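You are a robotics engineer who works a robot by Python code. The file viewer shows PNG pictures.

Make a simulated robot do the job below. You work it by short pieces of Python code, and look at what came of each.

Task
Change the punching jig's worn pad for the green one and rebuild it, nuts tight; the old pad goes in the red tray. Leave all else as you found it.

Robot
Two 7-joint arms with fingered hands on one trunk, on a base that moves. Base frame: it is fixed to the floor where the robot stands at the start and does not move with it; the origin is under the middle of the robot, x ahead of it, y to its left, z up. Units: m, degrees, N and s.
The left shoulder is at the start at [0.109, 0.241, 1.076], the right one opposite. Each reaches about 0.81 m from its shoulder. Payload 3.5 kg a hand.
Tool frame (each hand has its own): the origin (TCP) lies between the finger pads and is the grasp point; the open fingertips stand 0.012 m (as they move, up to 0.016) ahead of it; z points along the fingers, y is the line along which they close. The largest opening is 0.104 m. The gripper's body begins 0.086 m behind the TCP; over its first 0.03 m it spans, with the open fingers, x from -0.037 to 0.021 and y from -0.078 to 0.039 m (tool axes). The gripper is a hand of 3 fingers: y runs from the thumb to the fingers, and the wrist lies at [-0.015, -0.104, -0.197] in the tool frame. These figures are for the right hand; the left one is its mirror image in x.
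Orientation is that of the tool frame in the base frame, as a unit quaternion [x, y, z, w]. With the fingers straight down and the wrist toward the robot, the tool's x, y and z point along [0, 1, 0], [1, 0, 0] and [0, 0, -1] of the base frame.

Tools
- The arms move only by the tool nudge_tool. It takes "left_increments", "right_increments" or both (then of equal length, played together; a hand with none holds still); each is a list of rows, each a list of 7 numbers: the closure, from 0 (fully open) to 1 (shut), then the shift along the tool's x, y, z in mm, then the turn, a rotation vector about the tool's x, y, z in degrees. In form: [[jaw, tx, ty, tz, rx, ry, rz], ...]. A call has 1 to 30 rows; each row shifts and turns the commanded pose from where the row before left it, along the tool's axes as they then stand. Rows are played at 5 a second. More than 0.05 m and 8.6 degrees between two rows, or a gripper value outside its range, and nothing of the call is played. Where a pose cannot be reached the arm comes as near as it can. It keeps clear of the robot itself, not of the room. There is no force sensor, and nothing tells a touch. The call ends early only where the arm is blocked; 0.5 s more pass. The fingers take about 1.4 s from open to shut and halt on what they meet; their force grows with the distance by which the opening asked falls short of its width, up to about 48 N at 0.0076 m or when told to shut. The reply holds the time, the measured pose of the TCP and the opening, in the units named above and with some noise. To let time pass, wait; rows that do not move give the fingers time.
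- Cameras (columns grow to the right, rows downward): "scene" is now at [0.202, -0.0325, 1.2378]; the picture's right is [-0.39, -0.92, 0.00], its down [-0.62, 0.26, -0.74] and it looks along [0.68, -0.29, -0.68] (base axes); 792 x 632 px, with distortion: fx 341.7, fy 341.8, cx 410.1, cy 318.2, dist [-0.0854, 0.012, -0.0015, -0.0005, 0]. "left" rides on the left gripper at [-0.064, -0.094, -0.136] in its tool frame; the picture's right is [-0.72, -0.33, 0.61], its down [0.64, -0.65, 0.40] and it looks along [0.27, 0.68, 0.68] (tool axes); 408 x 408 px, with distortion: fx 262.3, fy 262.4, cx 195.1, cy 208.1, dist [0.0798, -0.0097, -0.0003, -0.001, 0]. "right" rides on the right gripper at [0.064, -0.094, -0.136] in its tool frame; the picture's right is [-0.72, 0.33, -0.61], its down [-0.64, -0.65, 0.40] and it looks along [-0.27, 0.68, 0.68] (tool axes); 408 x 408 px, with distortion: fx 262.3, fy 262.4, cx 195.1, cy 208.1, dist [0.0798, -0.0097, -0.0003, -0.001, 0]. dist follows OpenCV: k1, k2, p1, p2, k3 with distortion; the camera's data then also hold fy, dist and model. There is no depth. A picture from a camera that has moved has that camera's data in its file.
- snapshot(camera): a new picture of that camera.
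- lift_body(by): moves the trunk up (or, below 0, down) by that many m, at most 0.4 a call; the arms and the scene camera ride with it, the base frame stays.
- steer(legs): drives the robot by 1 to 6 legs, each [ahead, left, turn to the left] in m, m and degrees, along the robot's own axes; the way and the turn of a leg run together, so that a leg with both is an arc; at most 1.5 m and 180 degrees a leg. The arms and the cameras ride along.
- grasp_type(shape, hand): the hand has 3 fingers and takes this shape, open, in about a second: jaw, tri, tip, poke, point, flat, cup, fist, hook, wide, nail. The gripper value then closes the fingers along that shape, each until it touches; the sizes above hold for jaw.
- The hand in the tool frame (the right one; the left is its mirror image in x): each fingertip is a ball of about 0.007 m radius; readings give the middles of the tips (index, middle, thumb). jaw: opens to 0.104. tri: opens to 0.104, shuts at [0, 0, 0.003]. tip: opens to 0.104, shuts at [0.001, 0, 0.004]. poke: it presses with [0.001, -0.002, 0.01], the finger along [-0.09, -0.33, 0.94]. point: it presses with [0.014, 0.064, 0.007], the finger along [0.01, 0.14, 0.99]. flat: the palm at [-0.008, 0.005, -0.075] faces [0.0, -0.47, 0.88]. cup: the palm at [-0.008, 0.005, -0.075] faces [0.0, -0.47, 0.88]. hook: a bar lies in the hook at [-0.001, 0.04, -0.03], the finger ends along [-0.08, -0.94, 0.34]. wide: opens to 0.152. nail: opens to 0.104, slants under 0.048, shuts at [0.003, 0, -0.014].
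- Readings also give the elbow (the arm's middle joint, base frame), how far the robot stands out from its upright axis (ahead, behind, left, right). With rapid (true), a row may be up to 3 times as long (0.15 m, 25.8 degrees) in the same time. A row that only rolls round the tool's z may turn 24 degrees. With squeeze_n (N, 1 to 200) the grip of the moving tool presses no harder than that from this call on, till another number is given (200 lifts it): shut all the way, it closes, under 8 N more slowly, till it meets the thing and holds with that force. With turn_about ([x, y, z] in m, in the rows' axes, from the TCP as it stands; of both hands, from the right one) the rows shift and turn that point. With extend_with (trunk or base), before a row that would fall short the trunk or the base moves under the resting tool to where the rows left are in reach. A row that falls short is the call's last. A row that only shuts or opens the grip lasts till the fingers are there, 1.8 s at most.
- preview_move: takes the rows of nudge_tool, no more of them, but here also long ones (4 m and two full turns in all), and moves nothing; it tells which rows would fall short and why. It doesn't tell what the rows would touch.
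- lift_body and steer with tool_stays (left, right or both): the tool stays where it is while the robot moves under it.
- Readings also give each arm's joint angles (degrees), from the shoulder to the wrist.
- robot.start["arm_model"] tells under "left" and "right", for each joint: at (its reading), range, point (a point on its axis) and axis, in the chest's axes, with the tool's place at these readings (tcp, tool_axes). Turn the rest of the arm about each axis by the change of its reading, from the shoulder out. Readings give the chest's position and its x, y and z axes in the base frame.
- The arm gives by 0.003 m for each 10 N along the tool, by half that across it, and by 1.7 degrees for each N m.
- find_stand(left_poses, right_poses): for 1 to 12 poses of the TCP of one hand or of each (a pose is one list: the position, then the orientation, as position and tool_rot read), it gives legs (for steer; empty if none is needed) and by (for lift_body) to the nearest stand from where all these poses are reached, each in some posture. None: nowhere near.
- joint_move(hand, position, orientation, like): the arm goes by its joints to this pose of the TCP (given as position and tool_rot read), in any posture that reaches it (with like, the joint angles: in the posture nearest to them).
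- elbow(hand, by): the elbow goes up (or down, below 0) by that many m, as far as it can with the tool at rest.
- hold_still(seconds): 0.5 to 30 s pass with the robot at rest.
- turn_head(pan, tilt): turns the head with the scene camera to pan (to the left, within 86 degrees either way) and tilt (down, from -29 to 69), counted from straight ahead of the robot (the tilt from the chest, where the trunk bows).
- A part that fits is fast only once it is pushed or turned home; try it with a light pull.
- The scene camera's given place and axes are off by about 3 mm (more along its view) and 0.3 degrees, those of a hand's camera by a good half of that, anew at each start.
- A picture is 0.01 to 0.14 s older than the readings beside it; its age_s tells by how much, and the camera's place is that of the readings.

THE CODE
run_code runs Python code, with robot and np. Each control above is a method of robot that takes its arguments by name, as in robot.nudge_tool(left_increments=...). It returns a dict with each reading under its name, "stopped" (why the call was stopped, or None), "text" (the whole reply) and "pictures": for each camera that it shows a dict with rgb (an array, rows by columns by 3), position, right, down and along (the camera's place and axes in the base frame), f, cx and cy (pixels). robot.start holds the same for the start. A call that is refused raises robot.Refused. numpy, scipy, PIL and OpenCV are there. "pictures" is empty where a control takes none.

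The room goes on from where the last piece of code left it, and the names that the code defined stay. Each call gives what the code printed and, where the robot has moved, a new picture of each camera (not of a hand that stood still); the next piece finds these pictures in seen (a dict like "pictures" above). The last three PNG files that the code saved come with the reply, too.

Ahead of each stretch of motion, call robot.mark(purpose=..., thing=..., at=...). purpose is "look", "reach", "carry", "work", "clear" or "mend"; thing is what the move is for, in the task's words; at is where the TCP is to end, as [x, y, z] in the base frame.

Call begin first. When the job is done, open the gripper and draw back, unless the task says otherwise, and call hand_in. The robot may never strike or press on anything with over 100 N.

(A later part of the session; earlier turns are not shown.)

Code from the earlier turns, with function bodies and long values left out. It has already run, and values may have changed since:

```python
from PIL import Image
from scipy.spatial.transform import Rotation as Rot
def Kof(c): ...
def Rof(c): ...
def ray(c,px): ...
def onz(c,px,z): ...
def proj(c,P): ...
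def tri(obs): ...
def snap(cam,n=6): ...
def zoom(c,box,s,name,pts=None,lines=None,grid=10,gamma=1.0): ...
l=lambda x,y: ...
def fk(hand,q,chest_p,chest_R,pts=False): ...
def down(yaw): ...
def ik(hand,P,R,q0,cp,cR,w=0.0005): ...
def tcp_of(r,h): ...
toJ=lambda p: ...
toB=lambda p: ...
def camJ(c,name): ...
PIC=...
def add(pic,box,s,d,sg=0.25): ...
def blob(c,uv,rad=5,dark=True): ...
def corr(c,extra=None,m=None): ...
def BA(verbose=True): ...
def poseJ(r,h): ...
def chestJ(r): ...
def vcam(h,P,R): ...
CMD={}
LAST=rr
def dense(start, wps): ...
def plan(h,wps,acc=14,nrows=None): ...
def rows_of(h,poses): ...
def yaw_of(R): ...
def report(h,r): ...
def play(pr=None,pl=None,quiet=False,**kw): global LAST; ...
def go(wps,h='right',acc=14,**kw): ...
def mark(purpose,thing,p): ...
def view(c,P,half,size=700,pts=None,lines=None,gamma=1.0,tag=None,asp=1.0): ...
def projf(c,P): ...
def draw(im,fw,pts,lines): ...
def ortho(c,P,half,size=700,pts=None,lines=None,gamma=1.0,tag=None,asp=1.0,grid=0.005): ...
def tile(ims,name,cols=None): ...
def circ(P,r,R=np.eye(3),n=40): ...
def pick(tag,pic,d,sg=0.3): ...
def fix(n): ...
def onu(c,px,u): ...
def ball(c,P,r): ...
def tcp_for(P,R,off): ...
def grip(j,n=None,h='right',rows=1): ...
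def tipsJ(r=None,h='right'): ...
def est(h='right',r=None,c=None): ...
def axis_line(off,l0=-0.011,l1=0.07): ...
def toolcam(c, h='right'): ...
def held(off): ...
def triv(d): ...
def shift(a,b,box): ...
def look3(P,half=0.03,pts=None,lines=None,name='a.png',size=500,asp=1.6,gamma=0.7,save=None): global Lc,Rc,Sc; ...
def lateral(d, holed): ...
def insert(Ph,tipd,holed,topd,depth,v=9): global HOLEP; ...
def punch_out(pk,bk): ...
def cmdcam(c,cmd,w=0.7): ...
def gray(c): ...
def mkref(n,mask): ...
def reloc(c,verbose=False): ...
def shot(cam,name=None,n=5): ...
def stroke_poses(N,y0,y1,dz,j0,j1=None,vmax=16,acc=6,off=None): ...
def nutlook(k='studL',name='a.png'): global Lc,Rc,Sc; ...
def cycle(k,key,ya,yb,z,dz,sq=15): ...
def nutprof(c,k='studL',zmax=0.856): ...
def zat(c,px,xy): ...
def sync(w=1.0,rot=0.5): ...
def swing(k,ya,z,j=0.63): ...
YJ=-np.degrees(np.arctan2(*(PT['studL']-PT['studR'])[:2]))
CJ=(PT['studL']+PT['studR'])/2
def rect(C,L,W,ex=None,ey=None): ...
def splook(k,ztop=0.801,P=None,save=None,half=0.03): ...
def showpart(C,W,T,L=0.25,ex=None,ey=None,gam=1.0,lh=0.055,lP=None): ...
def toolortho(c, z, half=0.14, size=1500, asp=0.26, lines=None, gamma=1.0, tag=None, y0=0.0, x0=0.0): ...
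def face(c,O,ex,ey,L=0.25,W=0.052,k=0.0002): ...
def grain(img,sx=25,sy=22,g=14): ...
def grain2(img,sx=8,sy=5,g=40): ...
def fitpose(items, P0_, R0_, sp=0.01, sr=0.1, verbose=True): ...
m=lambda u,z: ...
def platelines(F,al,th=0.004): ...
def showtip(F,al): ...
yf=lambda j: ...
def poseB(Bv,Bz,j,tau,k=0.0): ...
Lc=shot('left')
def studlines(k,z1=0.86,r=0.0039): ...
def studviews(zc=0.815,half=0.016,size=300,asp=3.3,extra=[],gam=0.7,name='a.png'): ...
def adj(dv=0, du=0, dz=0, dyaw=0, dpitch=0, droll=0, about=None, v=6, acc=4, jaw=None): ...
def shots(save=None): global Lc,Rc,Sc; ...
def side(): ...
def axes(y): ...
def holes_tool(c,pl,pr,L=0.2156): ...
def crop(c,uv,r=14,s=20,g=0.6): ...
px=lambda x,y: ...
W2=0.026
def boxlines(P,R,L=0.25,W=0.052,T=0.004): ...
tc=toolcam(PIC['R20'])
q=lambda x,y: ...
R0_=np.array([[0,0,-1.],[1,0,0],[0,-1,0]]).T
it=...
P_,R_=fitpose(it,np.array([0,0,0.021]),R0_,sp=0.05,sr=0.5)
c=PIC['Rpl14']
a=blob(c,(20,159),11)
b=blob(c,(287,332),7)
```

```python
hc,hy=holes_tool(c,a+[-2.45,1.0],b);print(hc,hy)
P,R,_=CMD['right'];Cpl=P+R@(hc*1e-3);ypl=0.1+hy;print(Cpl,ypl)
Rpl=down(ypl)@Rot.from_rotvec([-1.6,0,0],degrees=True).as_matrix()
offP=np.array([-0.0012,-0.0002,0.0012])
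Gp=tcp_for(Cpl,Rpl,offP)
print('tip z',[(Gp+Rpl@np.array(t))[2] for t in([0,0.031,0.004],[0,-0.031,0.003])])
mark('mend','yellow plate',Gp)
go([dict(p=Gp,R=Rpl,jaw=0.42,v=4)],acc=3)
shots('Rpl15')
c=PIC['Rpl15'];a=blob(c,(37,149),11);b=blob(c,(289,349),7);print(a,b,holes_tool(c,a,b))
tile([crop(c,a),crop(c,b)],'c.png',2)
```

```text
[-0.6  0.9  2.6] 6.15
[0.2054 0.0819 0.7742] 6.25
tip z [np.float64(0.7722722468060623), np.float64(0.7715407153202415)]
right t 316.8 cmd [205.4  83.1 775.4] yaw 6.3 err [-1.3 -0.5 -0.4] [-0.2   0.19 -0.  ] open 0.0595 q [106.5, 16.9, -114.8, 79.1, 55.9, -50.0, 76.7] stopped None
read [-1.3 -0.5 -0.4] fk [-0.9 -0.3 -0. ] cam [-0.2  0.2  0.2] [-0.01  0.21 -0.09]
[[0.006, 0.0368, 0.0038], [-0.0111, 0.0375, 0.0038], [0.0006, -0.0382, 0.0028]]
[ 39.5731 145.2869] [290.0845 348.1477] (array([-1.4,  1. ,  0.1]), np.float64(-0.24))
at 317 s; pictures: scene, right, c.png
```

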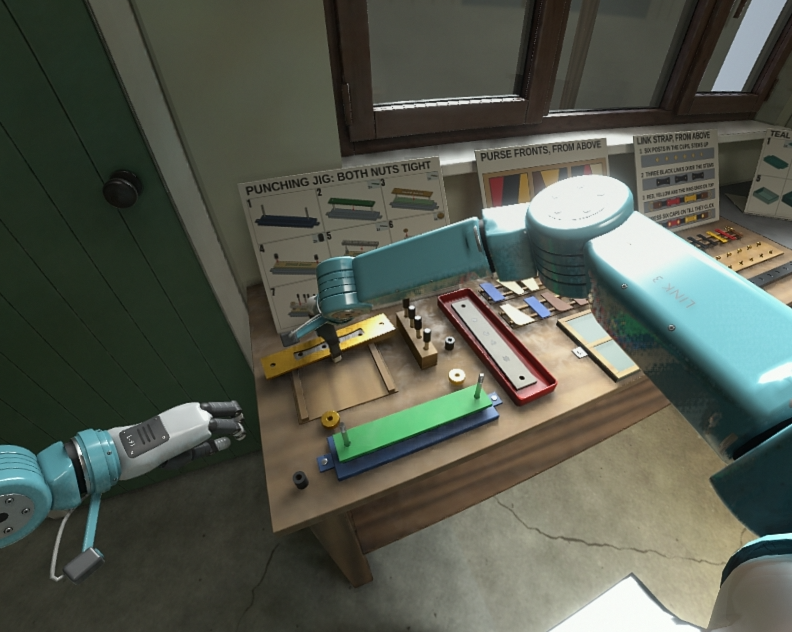

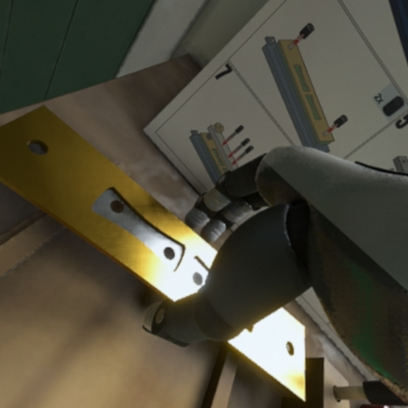

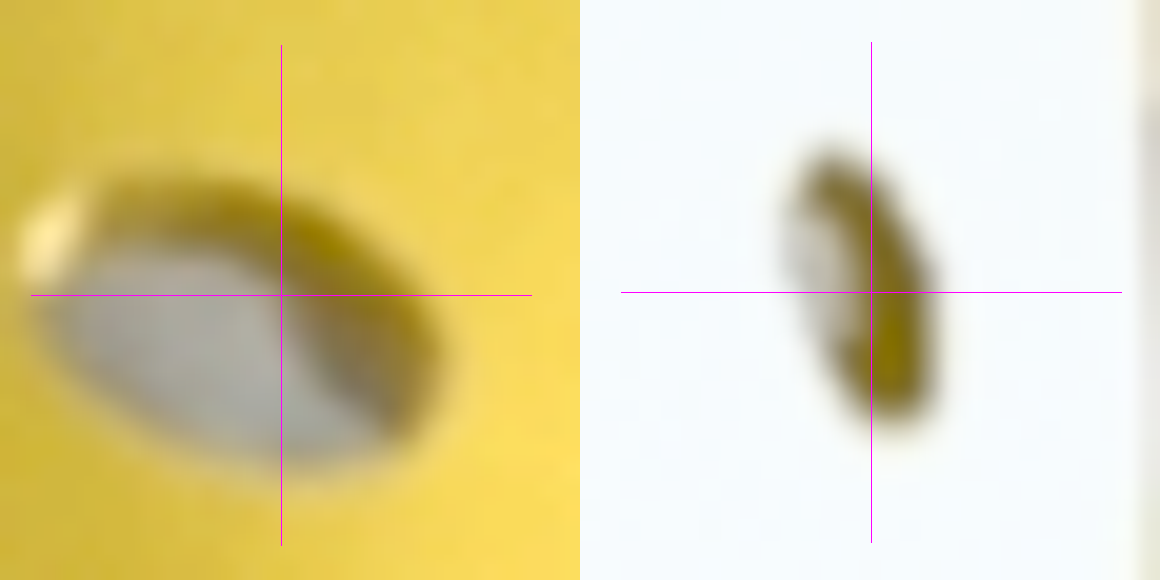

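```python
hc,hy=holes_tool(c,a+[-2.45,1.55],b+[-.55,-.25]);print(hc,hy)
dz=float(np.clip(1.3-hc[2],0,1.0));print('raise',dz)
P,R,_=CMD['right'];Pn=P+[0,0,dz*1e-3]
play([(Pn,R,0.47),(Pn,R,0.51),(Pn,R,0.58),(Pn,R,0.58),(Pn,R,0.58)],squeeze_n=12)
shots('Rpl16')
def pair(n0,n1,name='a.png',z=0.0013):
    Z=np.array([0,0,-z]);ex,ey=np.array([0,1.,0]),np.array([1.,0,0]);C=Z+[0,-0.0012,0]
    ln=[rect(C,0.25,0.052,ex,ey),circ(C+0.1078*ex,0.0045),circ(C-0.1078*ex,0.0045)]
    tile([toolortho(PIC[n],z,lines=ln,gamma=0.7,tag=n,asp=0.28) for n in(n0,n1)],name,1)
pair('Rpl15','Rpl16')
```

```text
[-1.2  0.3  0.5] 0.19
raise 0.8
right t 318.3 cmd [205.4  83.1 776.2] yaw 6.3 err [ 0.6 -0.8  0.2] [-0.2   0.19 -0.  ] open 0.0474 q [106.6, 16.9, -114.8, 79.2, 55.9, -50.0, 76.6] stopped None
read [ 0.6 -0.8  0.2] fk [-1.  -0.  -0.1] cam [ 0.2  0.9 -0.4] [-0.05  0.23 -0.08]
[[0.0059, 0.031, 0.0032], [-0.0116, 0.0315, 0.0047], [-0.0001, -0.0312, 0.0029]]
at 318 s; pictures: scene, right, a.png
```

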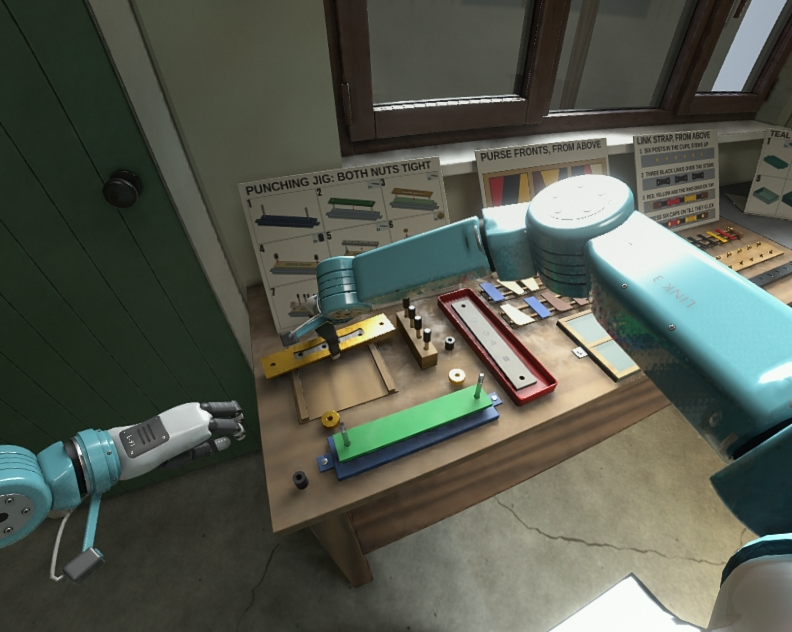

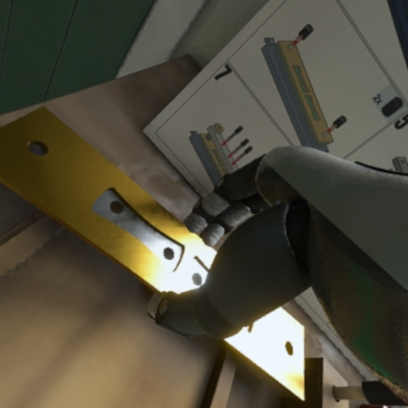

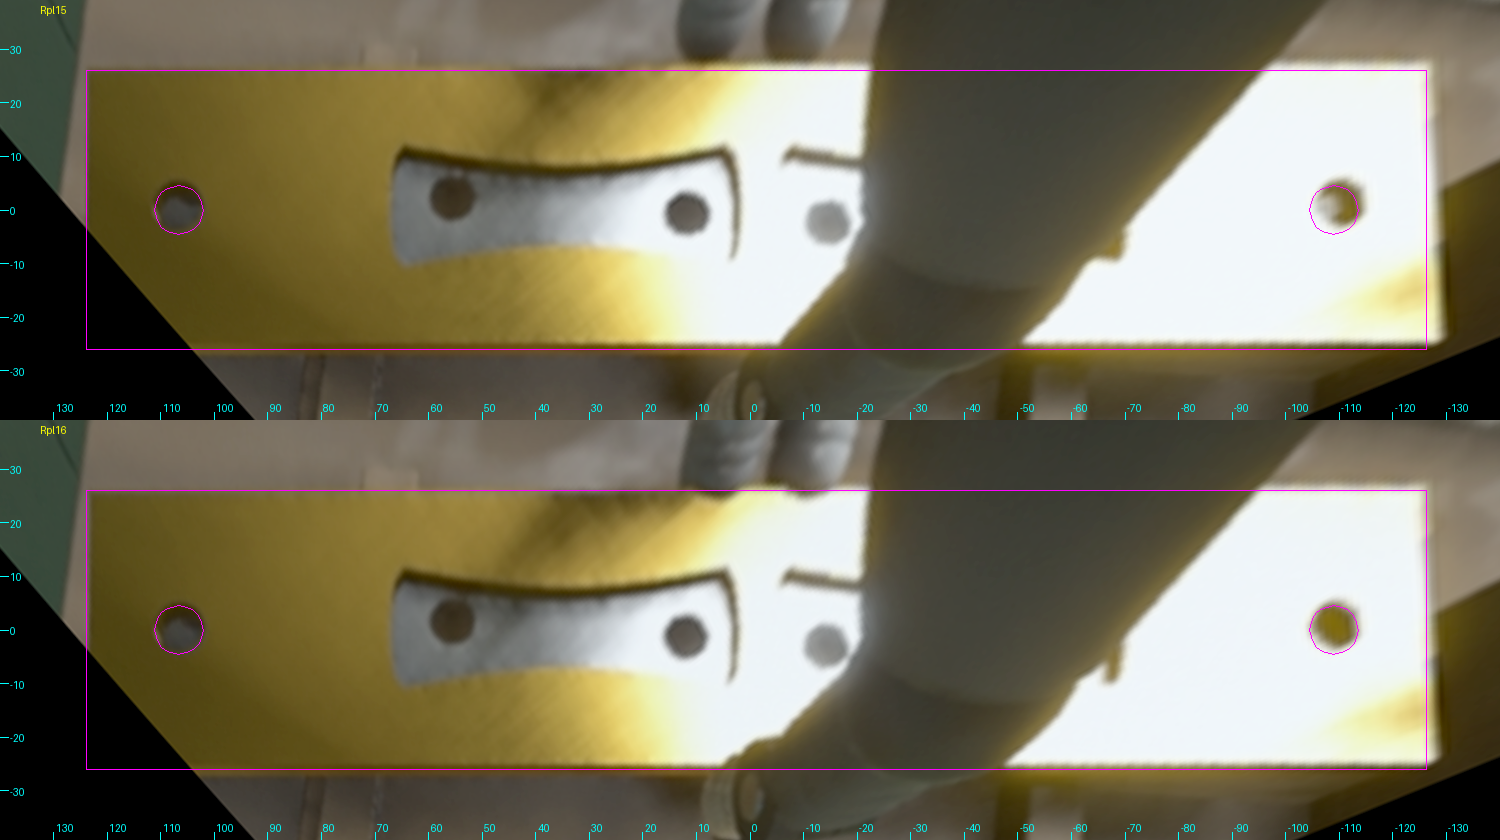

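```python
P,R,_=CMD['right']
play([(P,R,0.58)]*3,squeeze_n=24);print(LAST['right_fingertips'])
c=shot('right','Rpl17')
if LAST['right_opening']>0.0425:
    mark('carry','yellow plate',tcp_for(np.r_[CJ[:2],0.7785],down(YJ),offP))
    go([dict(p=P+[0,0,0.006],v=3)],acc=2)
shots('Rpl18')
pair('Rpl17','Rpl18')
```

```text
right t 319.4 cmd [205.4  83.1 776.2] yaw 6.3 err [ 0.7 -0.9  0.4] [-0.2   0.19 -0.  ] open 0.0451 q [106.6, 16.9, -114.7, 79.1, 56.0, -50.1, 76.6] stopped None
[[0.0059, 0.031, 0.0032], [-0.0109, 0.0315, 0.0032], [-0.0001, -0.0312, 0.0029]]
right t 320.7 cmd [205.4  83.1 782.2] yaw 6.3 err [-0.2  0.4 -0.3] [-0.13  0.29 -0.08] open 0.0449 q [107.1, 17.1, -114.4, 79.5, 56.6, -50.5, 76.2] stopped None
read [-0.2  0.4 -0.3] fk [-0.8 -0.  -0.8] cam [ 1.  -0.1  0.1] [-0.07  0.4  -0.08]
[[0.0059, 0.031, 0.0032], [-0.0109, 0.0315, 0.0032], [-0.0001, -0.0312, 0.0029]]
at 321 s; pictures: scene, right, a.png
```

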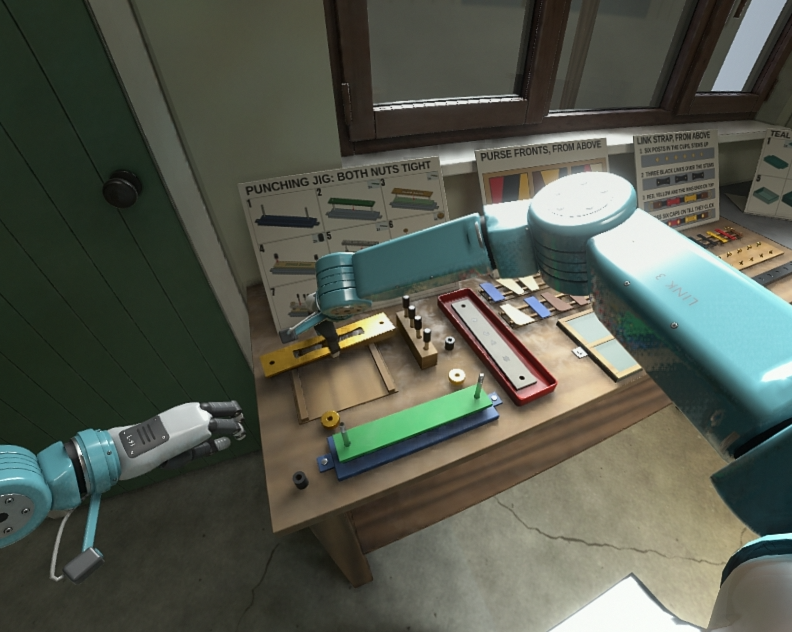

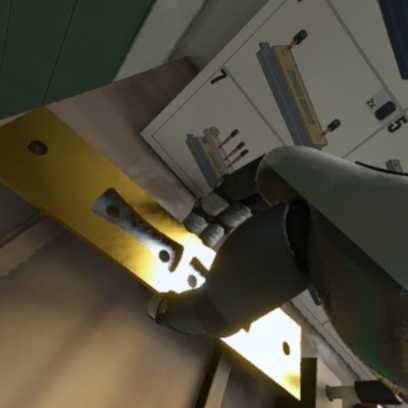

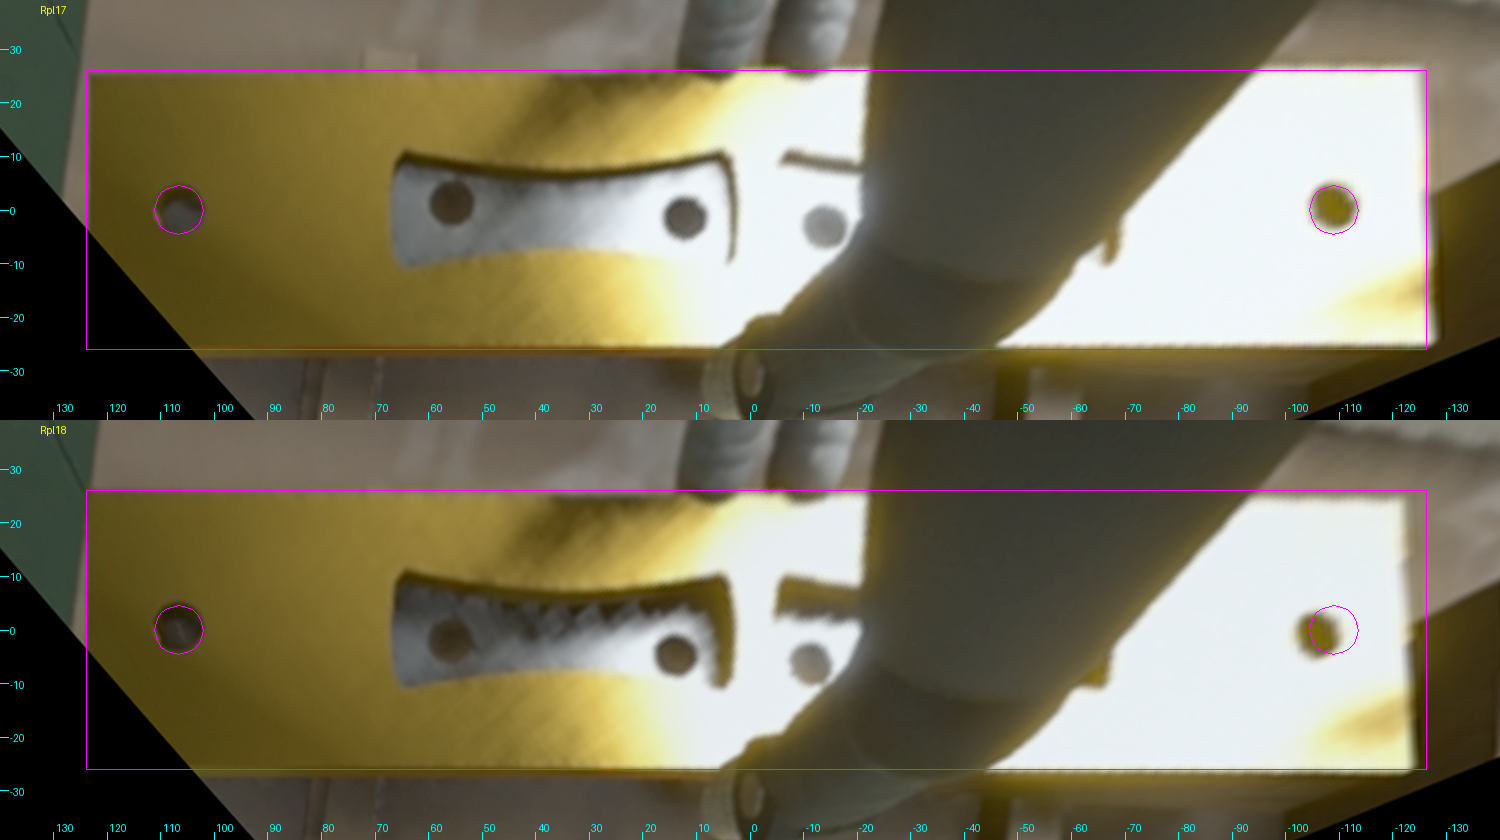

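```python
Rpj=down(YJ)@Rot.from_rotvec([-1.6,0,0],degrees=True).as_matrix()
P=CMD['right'][0]
go([dict(p=P+[-0.01,0,0.007],v=10,r=0.005),dict(p=np.array([0.115,0.080,0.792]),R=Rpj,v=12)],acc=3)
shots('Rpl19')
pair('Rpl18','Rpl19')
Cq=CMD['right'][0]+Rpj@offP
view(Lc,Cq+[0,0.0,0],0.08,1200,lines=[rect(Cq,0.25,0.052),rect(Cq-[0,0,0.004],0.25,0.052)]+[ball(Lc,p,0.007) for p in tipsJ()],asp=0.6,gamma=0.7,tag='L').save('b.png')
```

```text
right t 323.4 cmd [115.  80. 792.] yaw -0.7 err [-0.9 -1.   0.6] [ 0.17 -0.01  0.25] open 0.045 q [110.9, 22.8, -114.8, 105.4, 48.0, -67.2, 99.0] stopped None
read [-0.9 -1.   0.6] fk [ 0.4 -0.7 -1. ] cam [-0.2 -1.1 -0.1] [0.16 0.14 0.25]
[[0.0059, 0.031, 0.0032], [-0.0109, 0.0315, 0.0032], [-0.0001, -0.0312, 0.0029]]
at 323 s; pictures: scene, right, a.png, b.png
```

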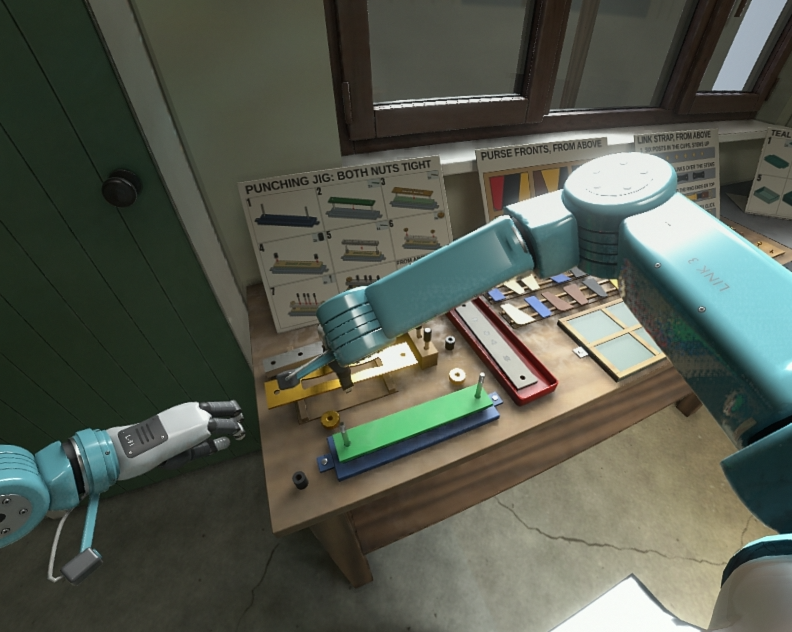

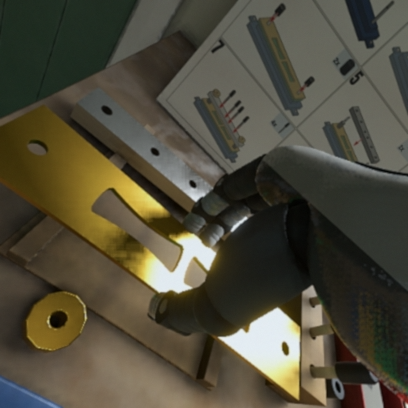

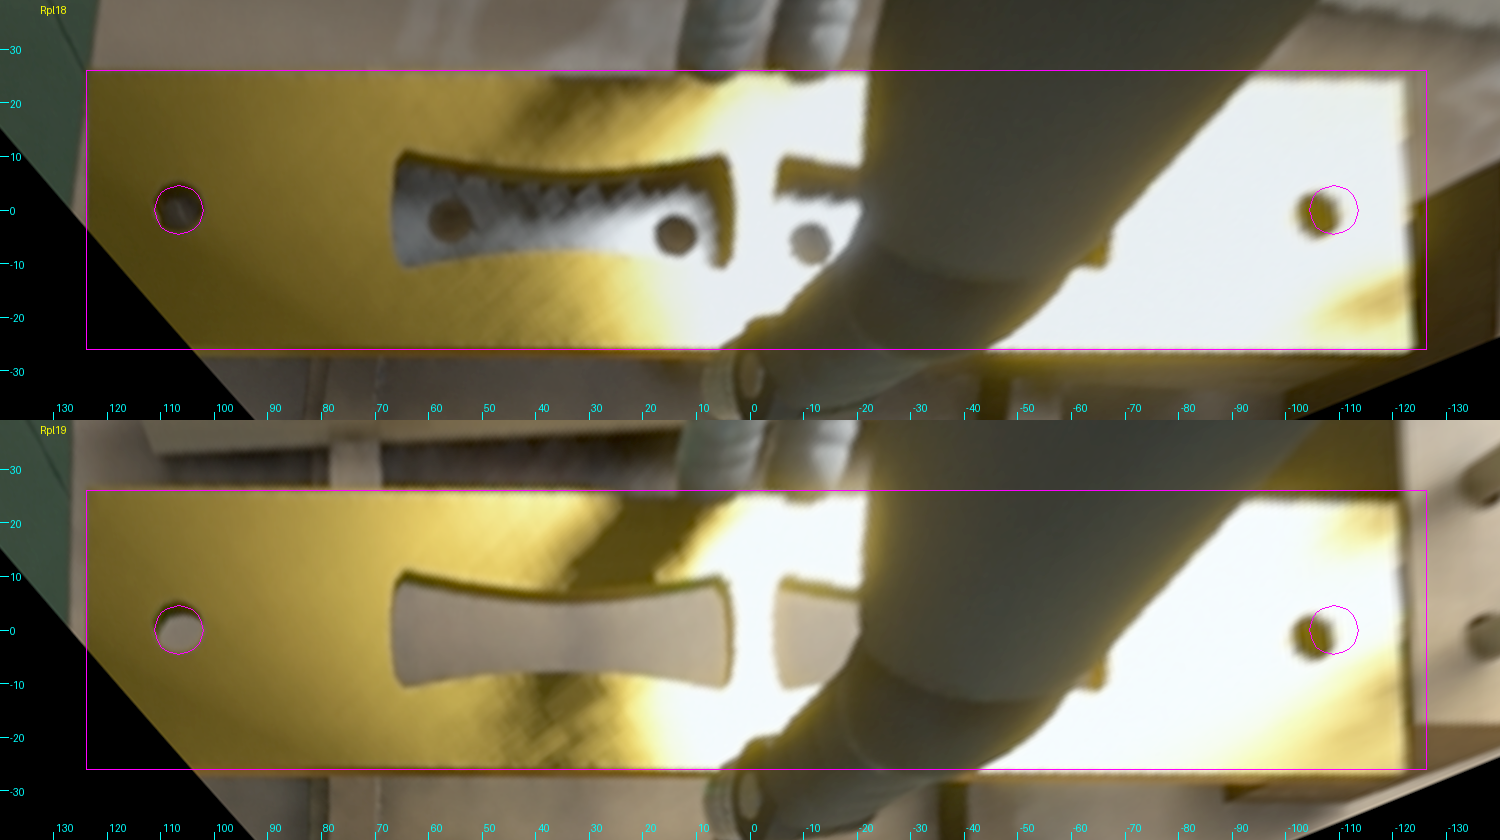

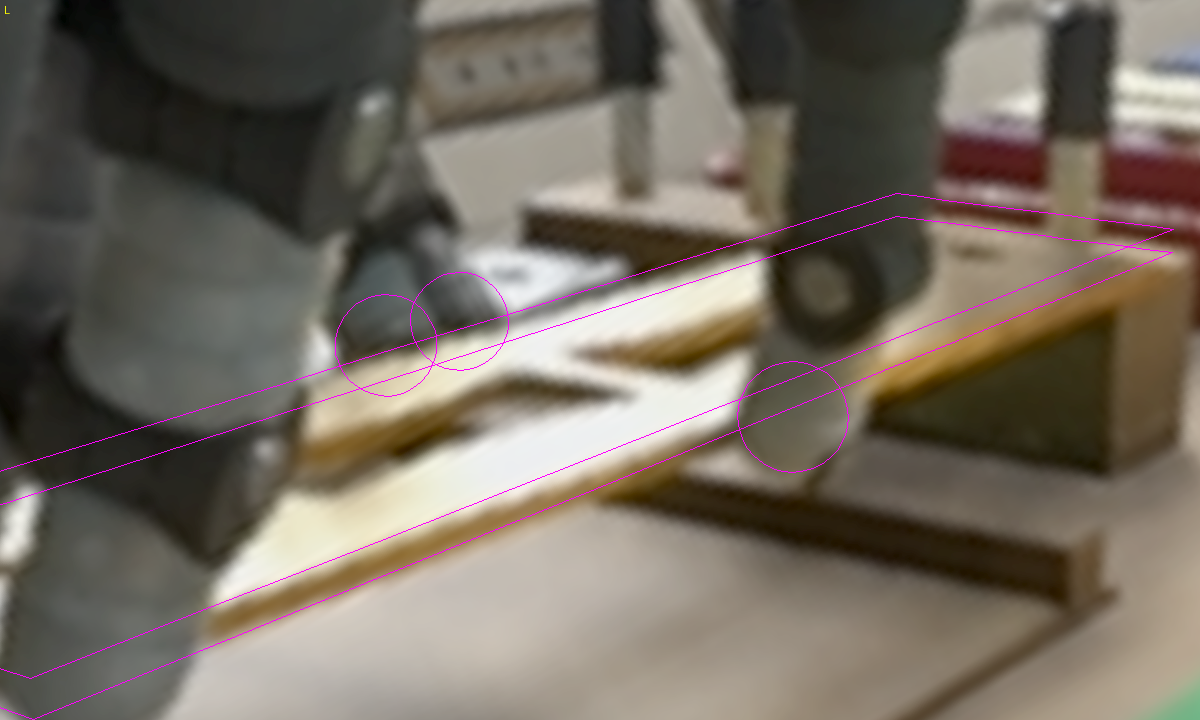

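```python
P=CMD['right'][0]
Rpj=down(YJ)@Rot.from_rotvec([-1.1,0,0],degrees=True).as_matrix()
mark('mend','yellow plate',np.r_[P[:2],0.760])
go([dict(p=np.r_[P[:2],0.767],R=Rpj,v=10),dict(p=np.r_[P[:2],0.7617],v=3)],acc=4)
P=CMD['right'][0]
play([(P,Rpj,0.47),(P+[0,-0.0004,-0.001],Rpj,0.47),(P+[0,-0.0008,-0.002],Rpj,0.47)])
shots('Rpl20')
c=PIC['Rpl20'];a=blob(c,(37,146),11);b=blob(c,(289,349),7);print(a,b,holes_tool(c,a,b))
tile([crop(c,a),crop(c,b)],'c.png',2)
pair('Rpl15','Rpl20',z=0.0005)
Cq=np.array([P[0],P[1]-0.0012,0.7595])
view(Lc,Cq,0.06,1200,lines=[rect(Cq,0.25,0.052),rect(Cq-[0,0,0.004],0.25,0.052)]+[ball(Lc,p,0.007) for p in tipsJ()],asp=0.6,gamma=0.7,tag='L').save('b.png')
```

```text
right t 325.2 cmd [115.   80.  761.7] yaw -0.7 err [ 0.7 -0.5  0.7] [0.18 0.22 0.32] open 0.045 q [107.2, 21.6, -116.7, 102.5, 44.7, -64.8, 100.4] stopped None
right t 326.8 cmd [115.   79.2 759.7] yaw -0.7 err [ 0.8 -0.2 -0.4] [ 0.28 -0.01  0.32] open 0.0559 q [107.0, 21.6, -116.8, 102.3, 44.5, -64.7, 100.5] stopped None
read [ 0.8 -0.2 -0.4] fk [ 0.8  0.5 -0.1] cam [ 1.5 -1.4  0.4] [0.27 0.17 0.11]
[[0.0062, 0.0341, 0.0042], [-0.0108, 0.0352, 0.0037], [0.0007, -0.0361, 0.0034]]
[ 36.3242 148.2801] [289.4796 348.2789] (array([-1.5, -0.2,  0.7]), np.float64(0.38))
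at 327 s; pictures: scene, right, c.png, a.png, b.png
```

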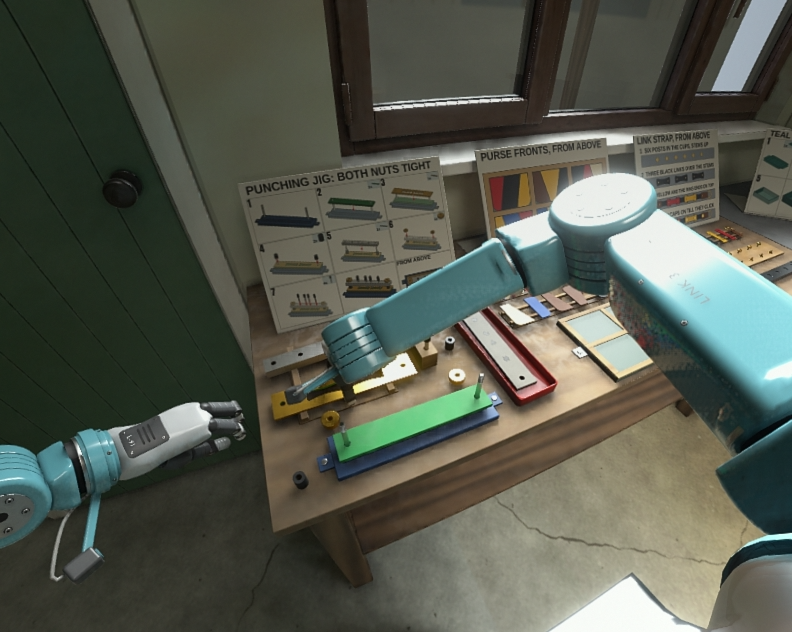

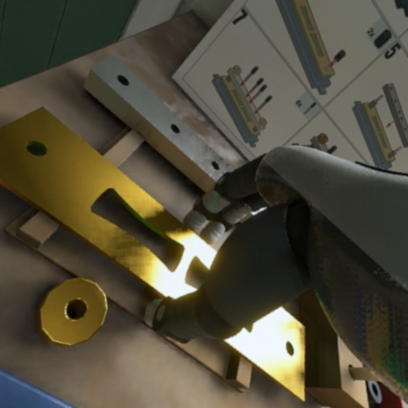

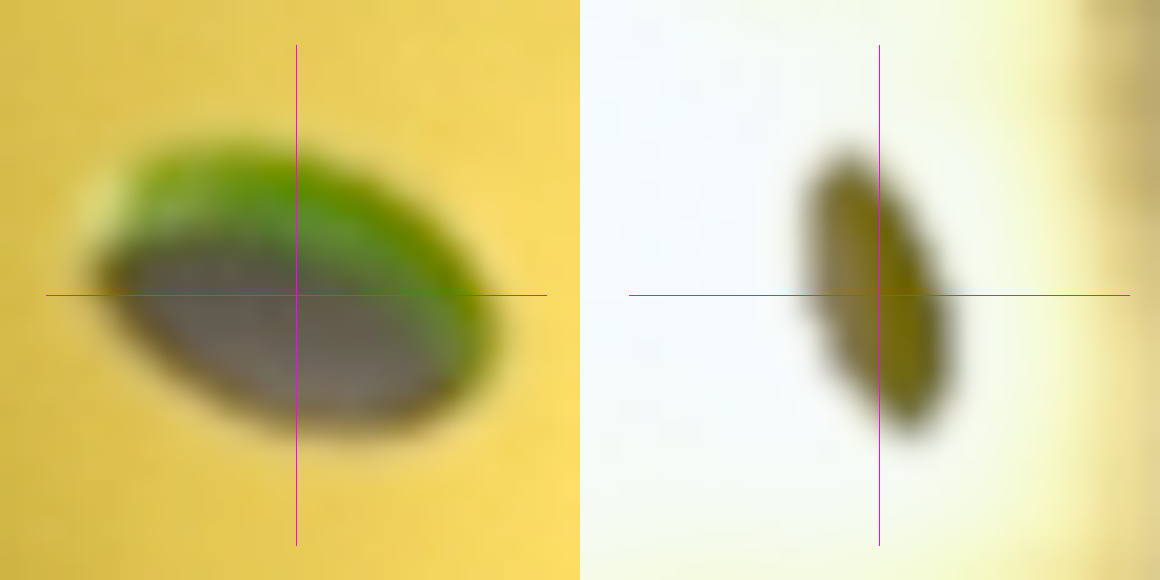

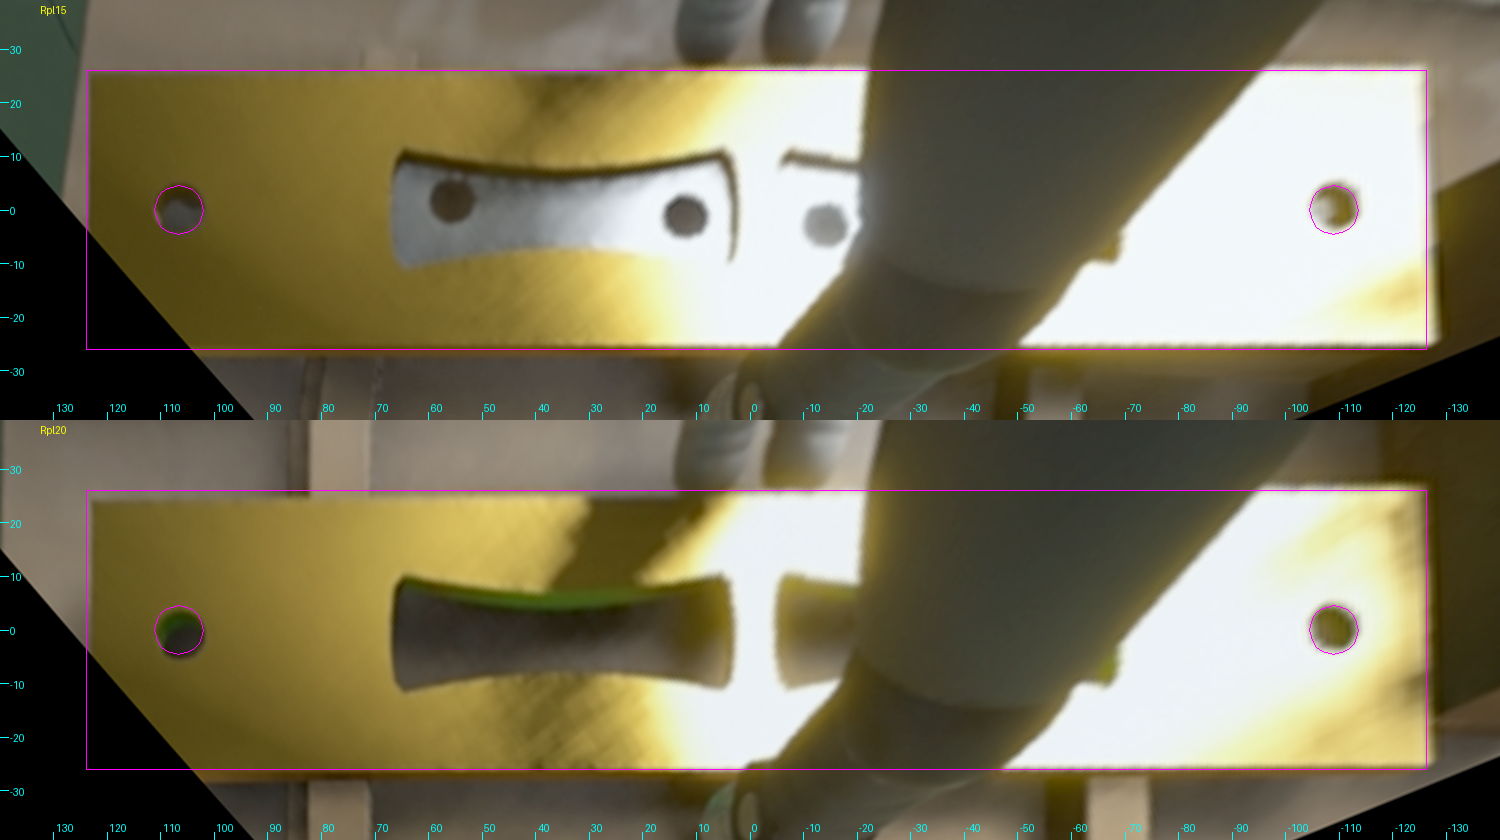

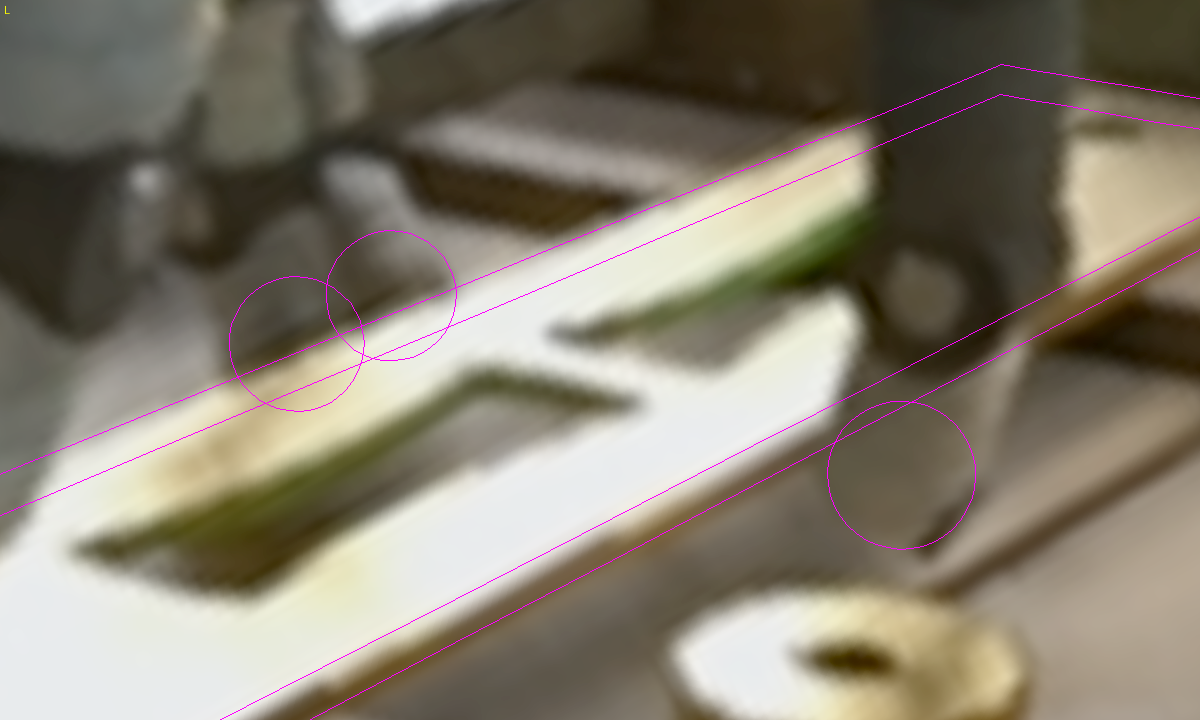

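```python
P,R,_=CMD['right'];Pn=P+[-0.0002,-0.0009,0]
play([(Pn,R,0.47),(Pn,R,0.51),(Pn,R,0.58),(Pn,R,0.58)],squeeze_n=12);print(LAST['right_fingertips'])
play([(Pn,R,0.58)]*2,squeeze_n=25);print(LAST['right_fingertips'])
c=shot('right','Rpl21')
if LAST['right_opening']>0.0425:
    mark('carry','yellow plate',tcp_for(np.r_[CJ[:2],0.7785],down(YJ),offP))
    go([dict(p=Pn+[-0.004,0,0.016],v=6)],acc=3)
shots('Rpl22')
pair('Rpl21','Rpl22',z=0.0005)
```

```text
right t 328.1 cmd [114.8  78.3 759.7] yaw -0.7 err [ 1.3  0.8 -0.4] [0.19 0.06 0.32] open 0.0472 q [107.0, 21.8, -116.8, 102.5, 44.4, -64.7, 100.5] stopped None
[[0.0059, 0.031, 0.0041], [-0.0112, 0.0311, 0.0039], [-0.0002, -0.0309, 0.0035]]
right t 329.0 cmd [114.8  78.3 759.7] yaw -0.7 err [ 1.2  1.  -0.5] [0.26 0.15 0.41] open 0.0451 q [106.9, 21.8, -116.8, 102.5, 44.4, -64.7, 100.5] stopped None
[[0.0056, 0.0295, 0.0036], [-0.0112, 0.0311, 0.0039], [-0.0002, -0.0309, 0.0035]]
right t 330.5 cmd [110.8  78.3 775.7] yaw -0.7 err [-0.4 -0.2 -0.2] [ 0.28 -0.01  0.32] open 0.0455 q [108.6, 22.7, -115.6, 104.9, 46.0, -66.4, 100.0] stopped None
read [-0.4 -0.2 -0.2] fk [-0.4  0.9 -0.4] cam [-0.  -0.5  0.8] [0.32 0.14 0.2 ]
[[0.0056, 0.0295, 0.0036], [-0.0112, 0.0311, 0.0039], [-0.0001, -0.0317, 0.0028]]
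at 330 s; pictures: scene, right, a.png
```

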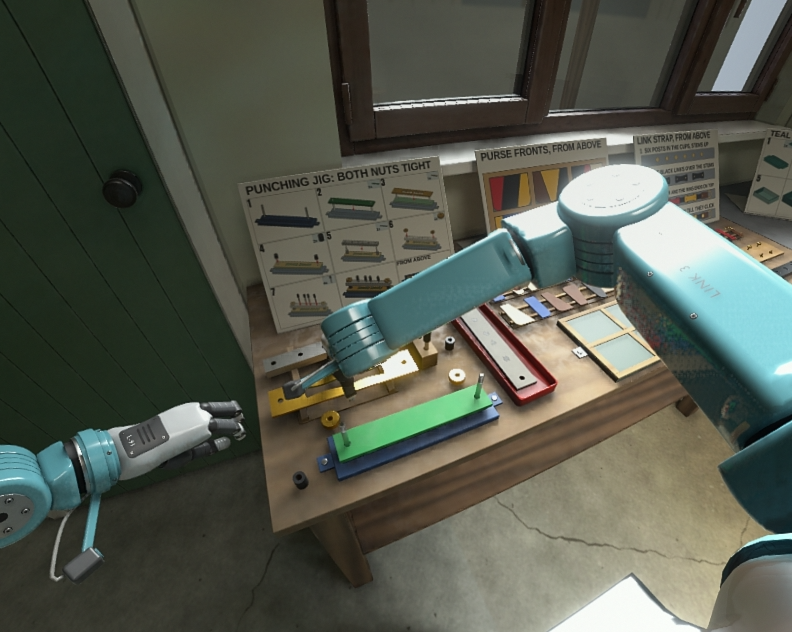

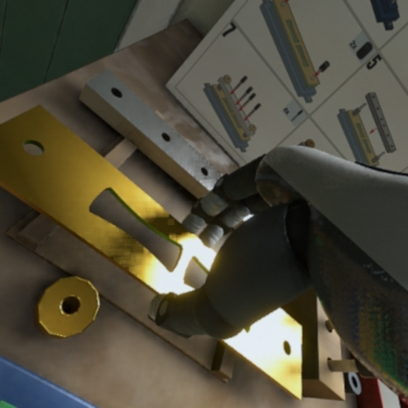

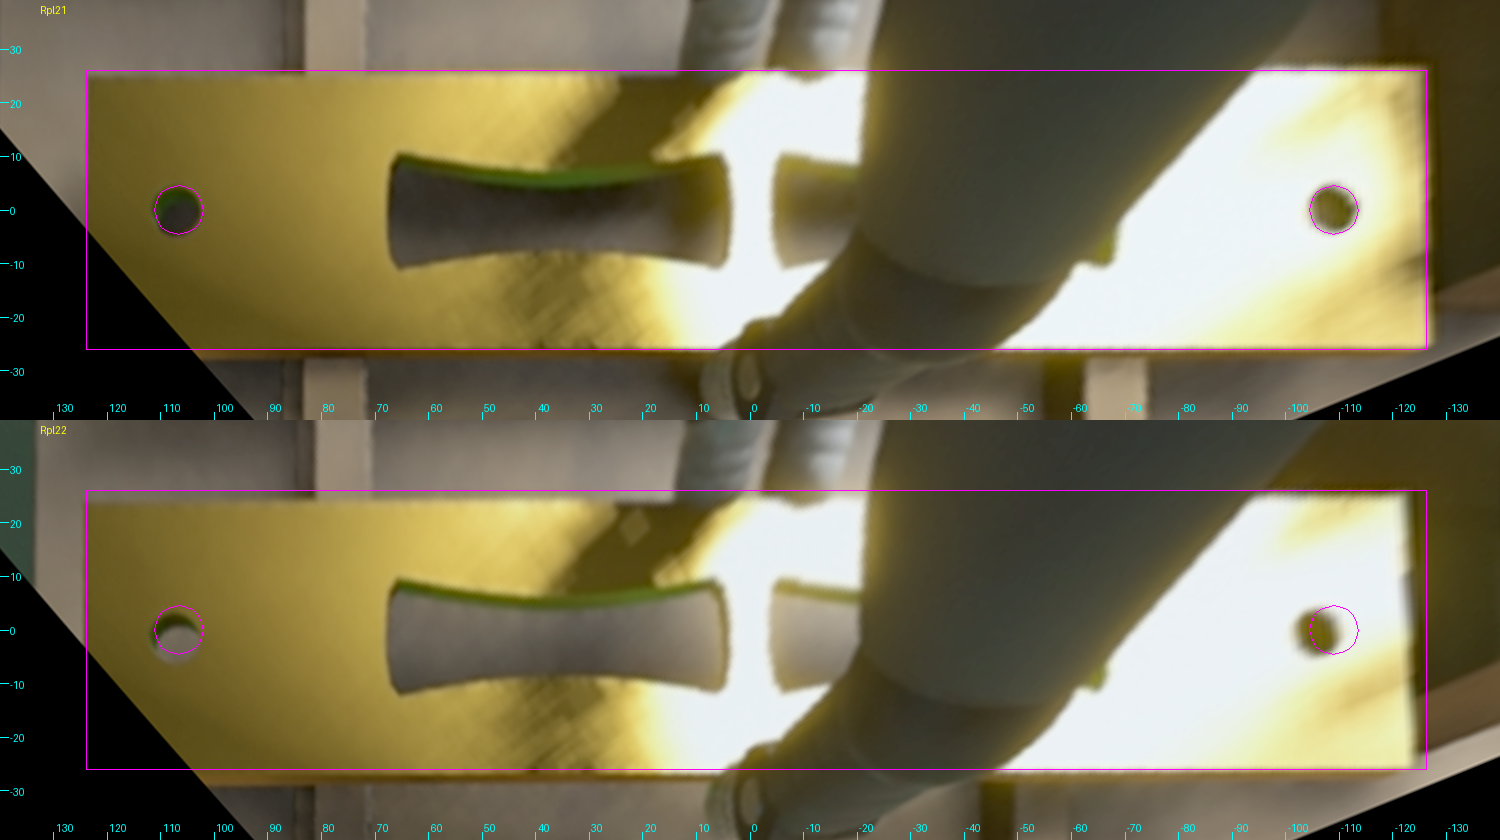

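```python
offP=np.array([-0.0006,-0.0005,0.0014])
Rpj=down(YJ-0.6)@Rot.from_rotvec([-1.1,0,0],degrees=True).as_matrix()
Th=tcp_for(np.r_[CJ[:2],0.8455],Rpj,offP)
go([dict(p=np.array([0.080,0.074,0.822]),v=16,r=0.015),dict(p=np.array([0.048,0.035,0.852]),v=16,r=0.015),dict(p=Th+[0,0,0.005],R=Rpj,v=14,r=0.004),dict(p=Th,v=5)],acc=4)
shots('Rpl23');studviews()
pair('Rpl22','Rpl23',name='b.png',z=0.0005)
```

```text
right t 334.2 cmd [ -4.   -0.7 846.9] yaw -1.3 err [-0.6  0.8  0.3] [-0.05  0.12  0.02] open 0.0457 q [122.2, 42.9, -116.4, 140.5, 48.8, -79.2, 106.8] stopped None
read [-0.6  0.8  0.3] fk [-0.8 -0.1 -0.7] cam [-0.1  1.   0.7] [ 0.07  0.09 -0.15]
[[0.0069, 0.0294, 0.004], [-0.0114, 0.0302, 0.0043], [-0.0001, -0.0317, 0.0028]]
at 334 s; pictures: scene, right, a.png, b.png
```

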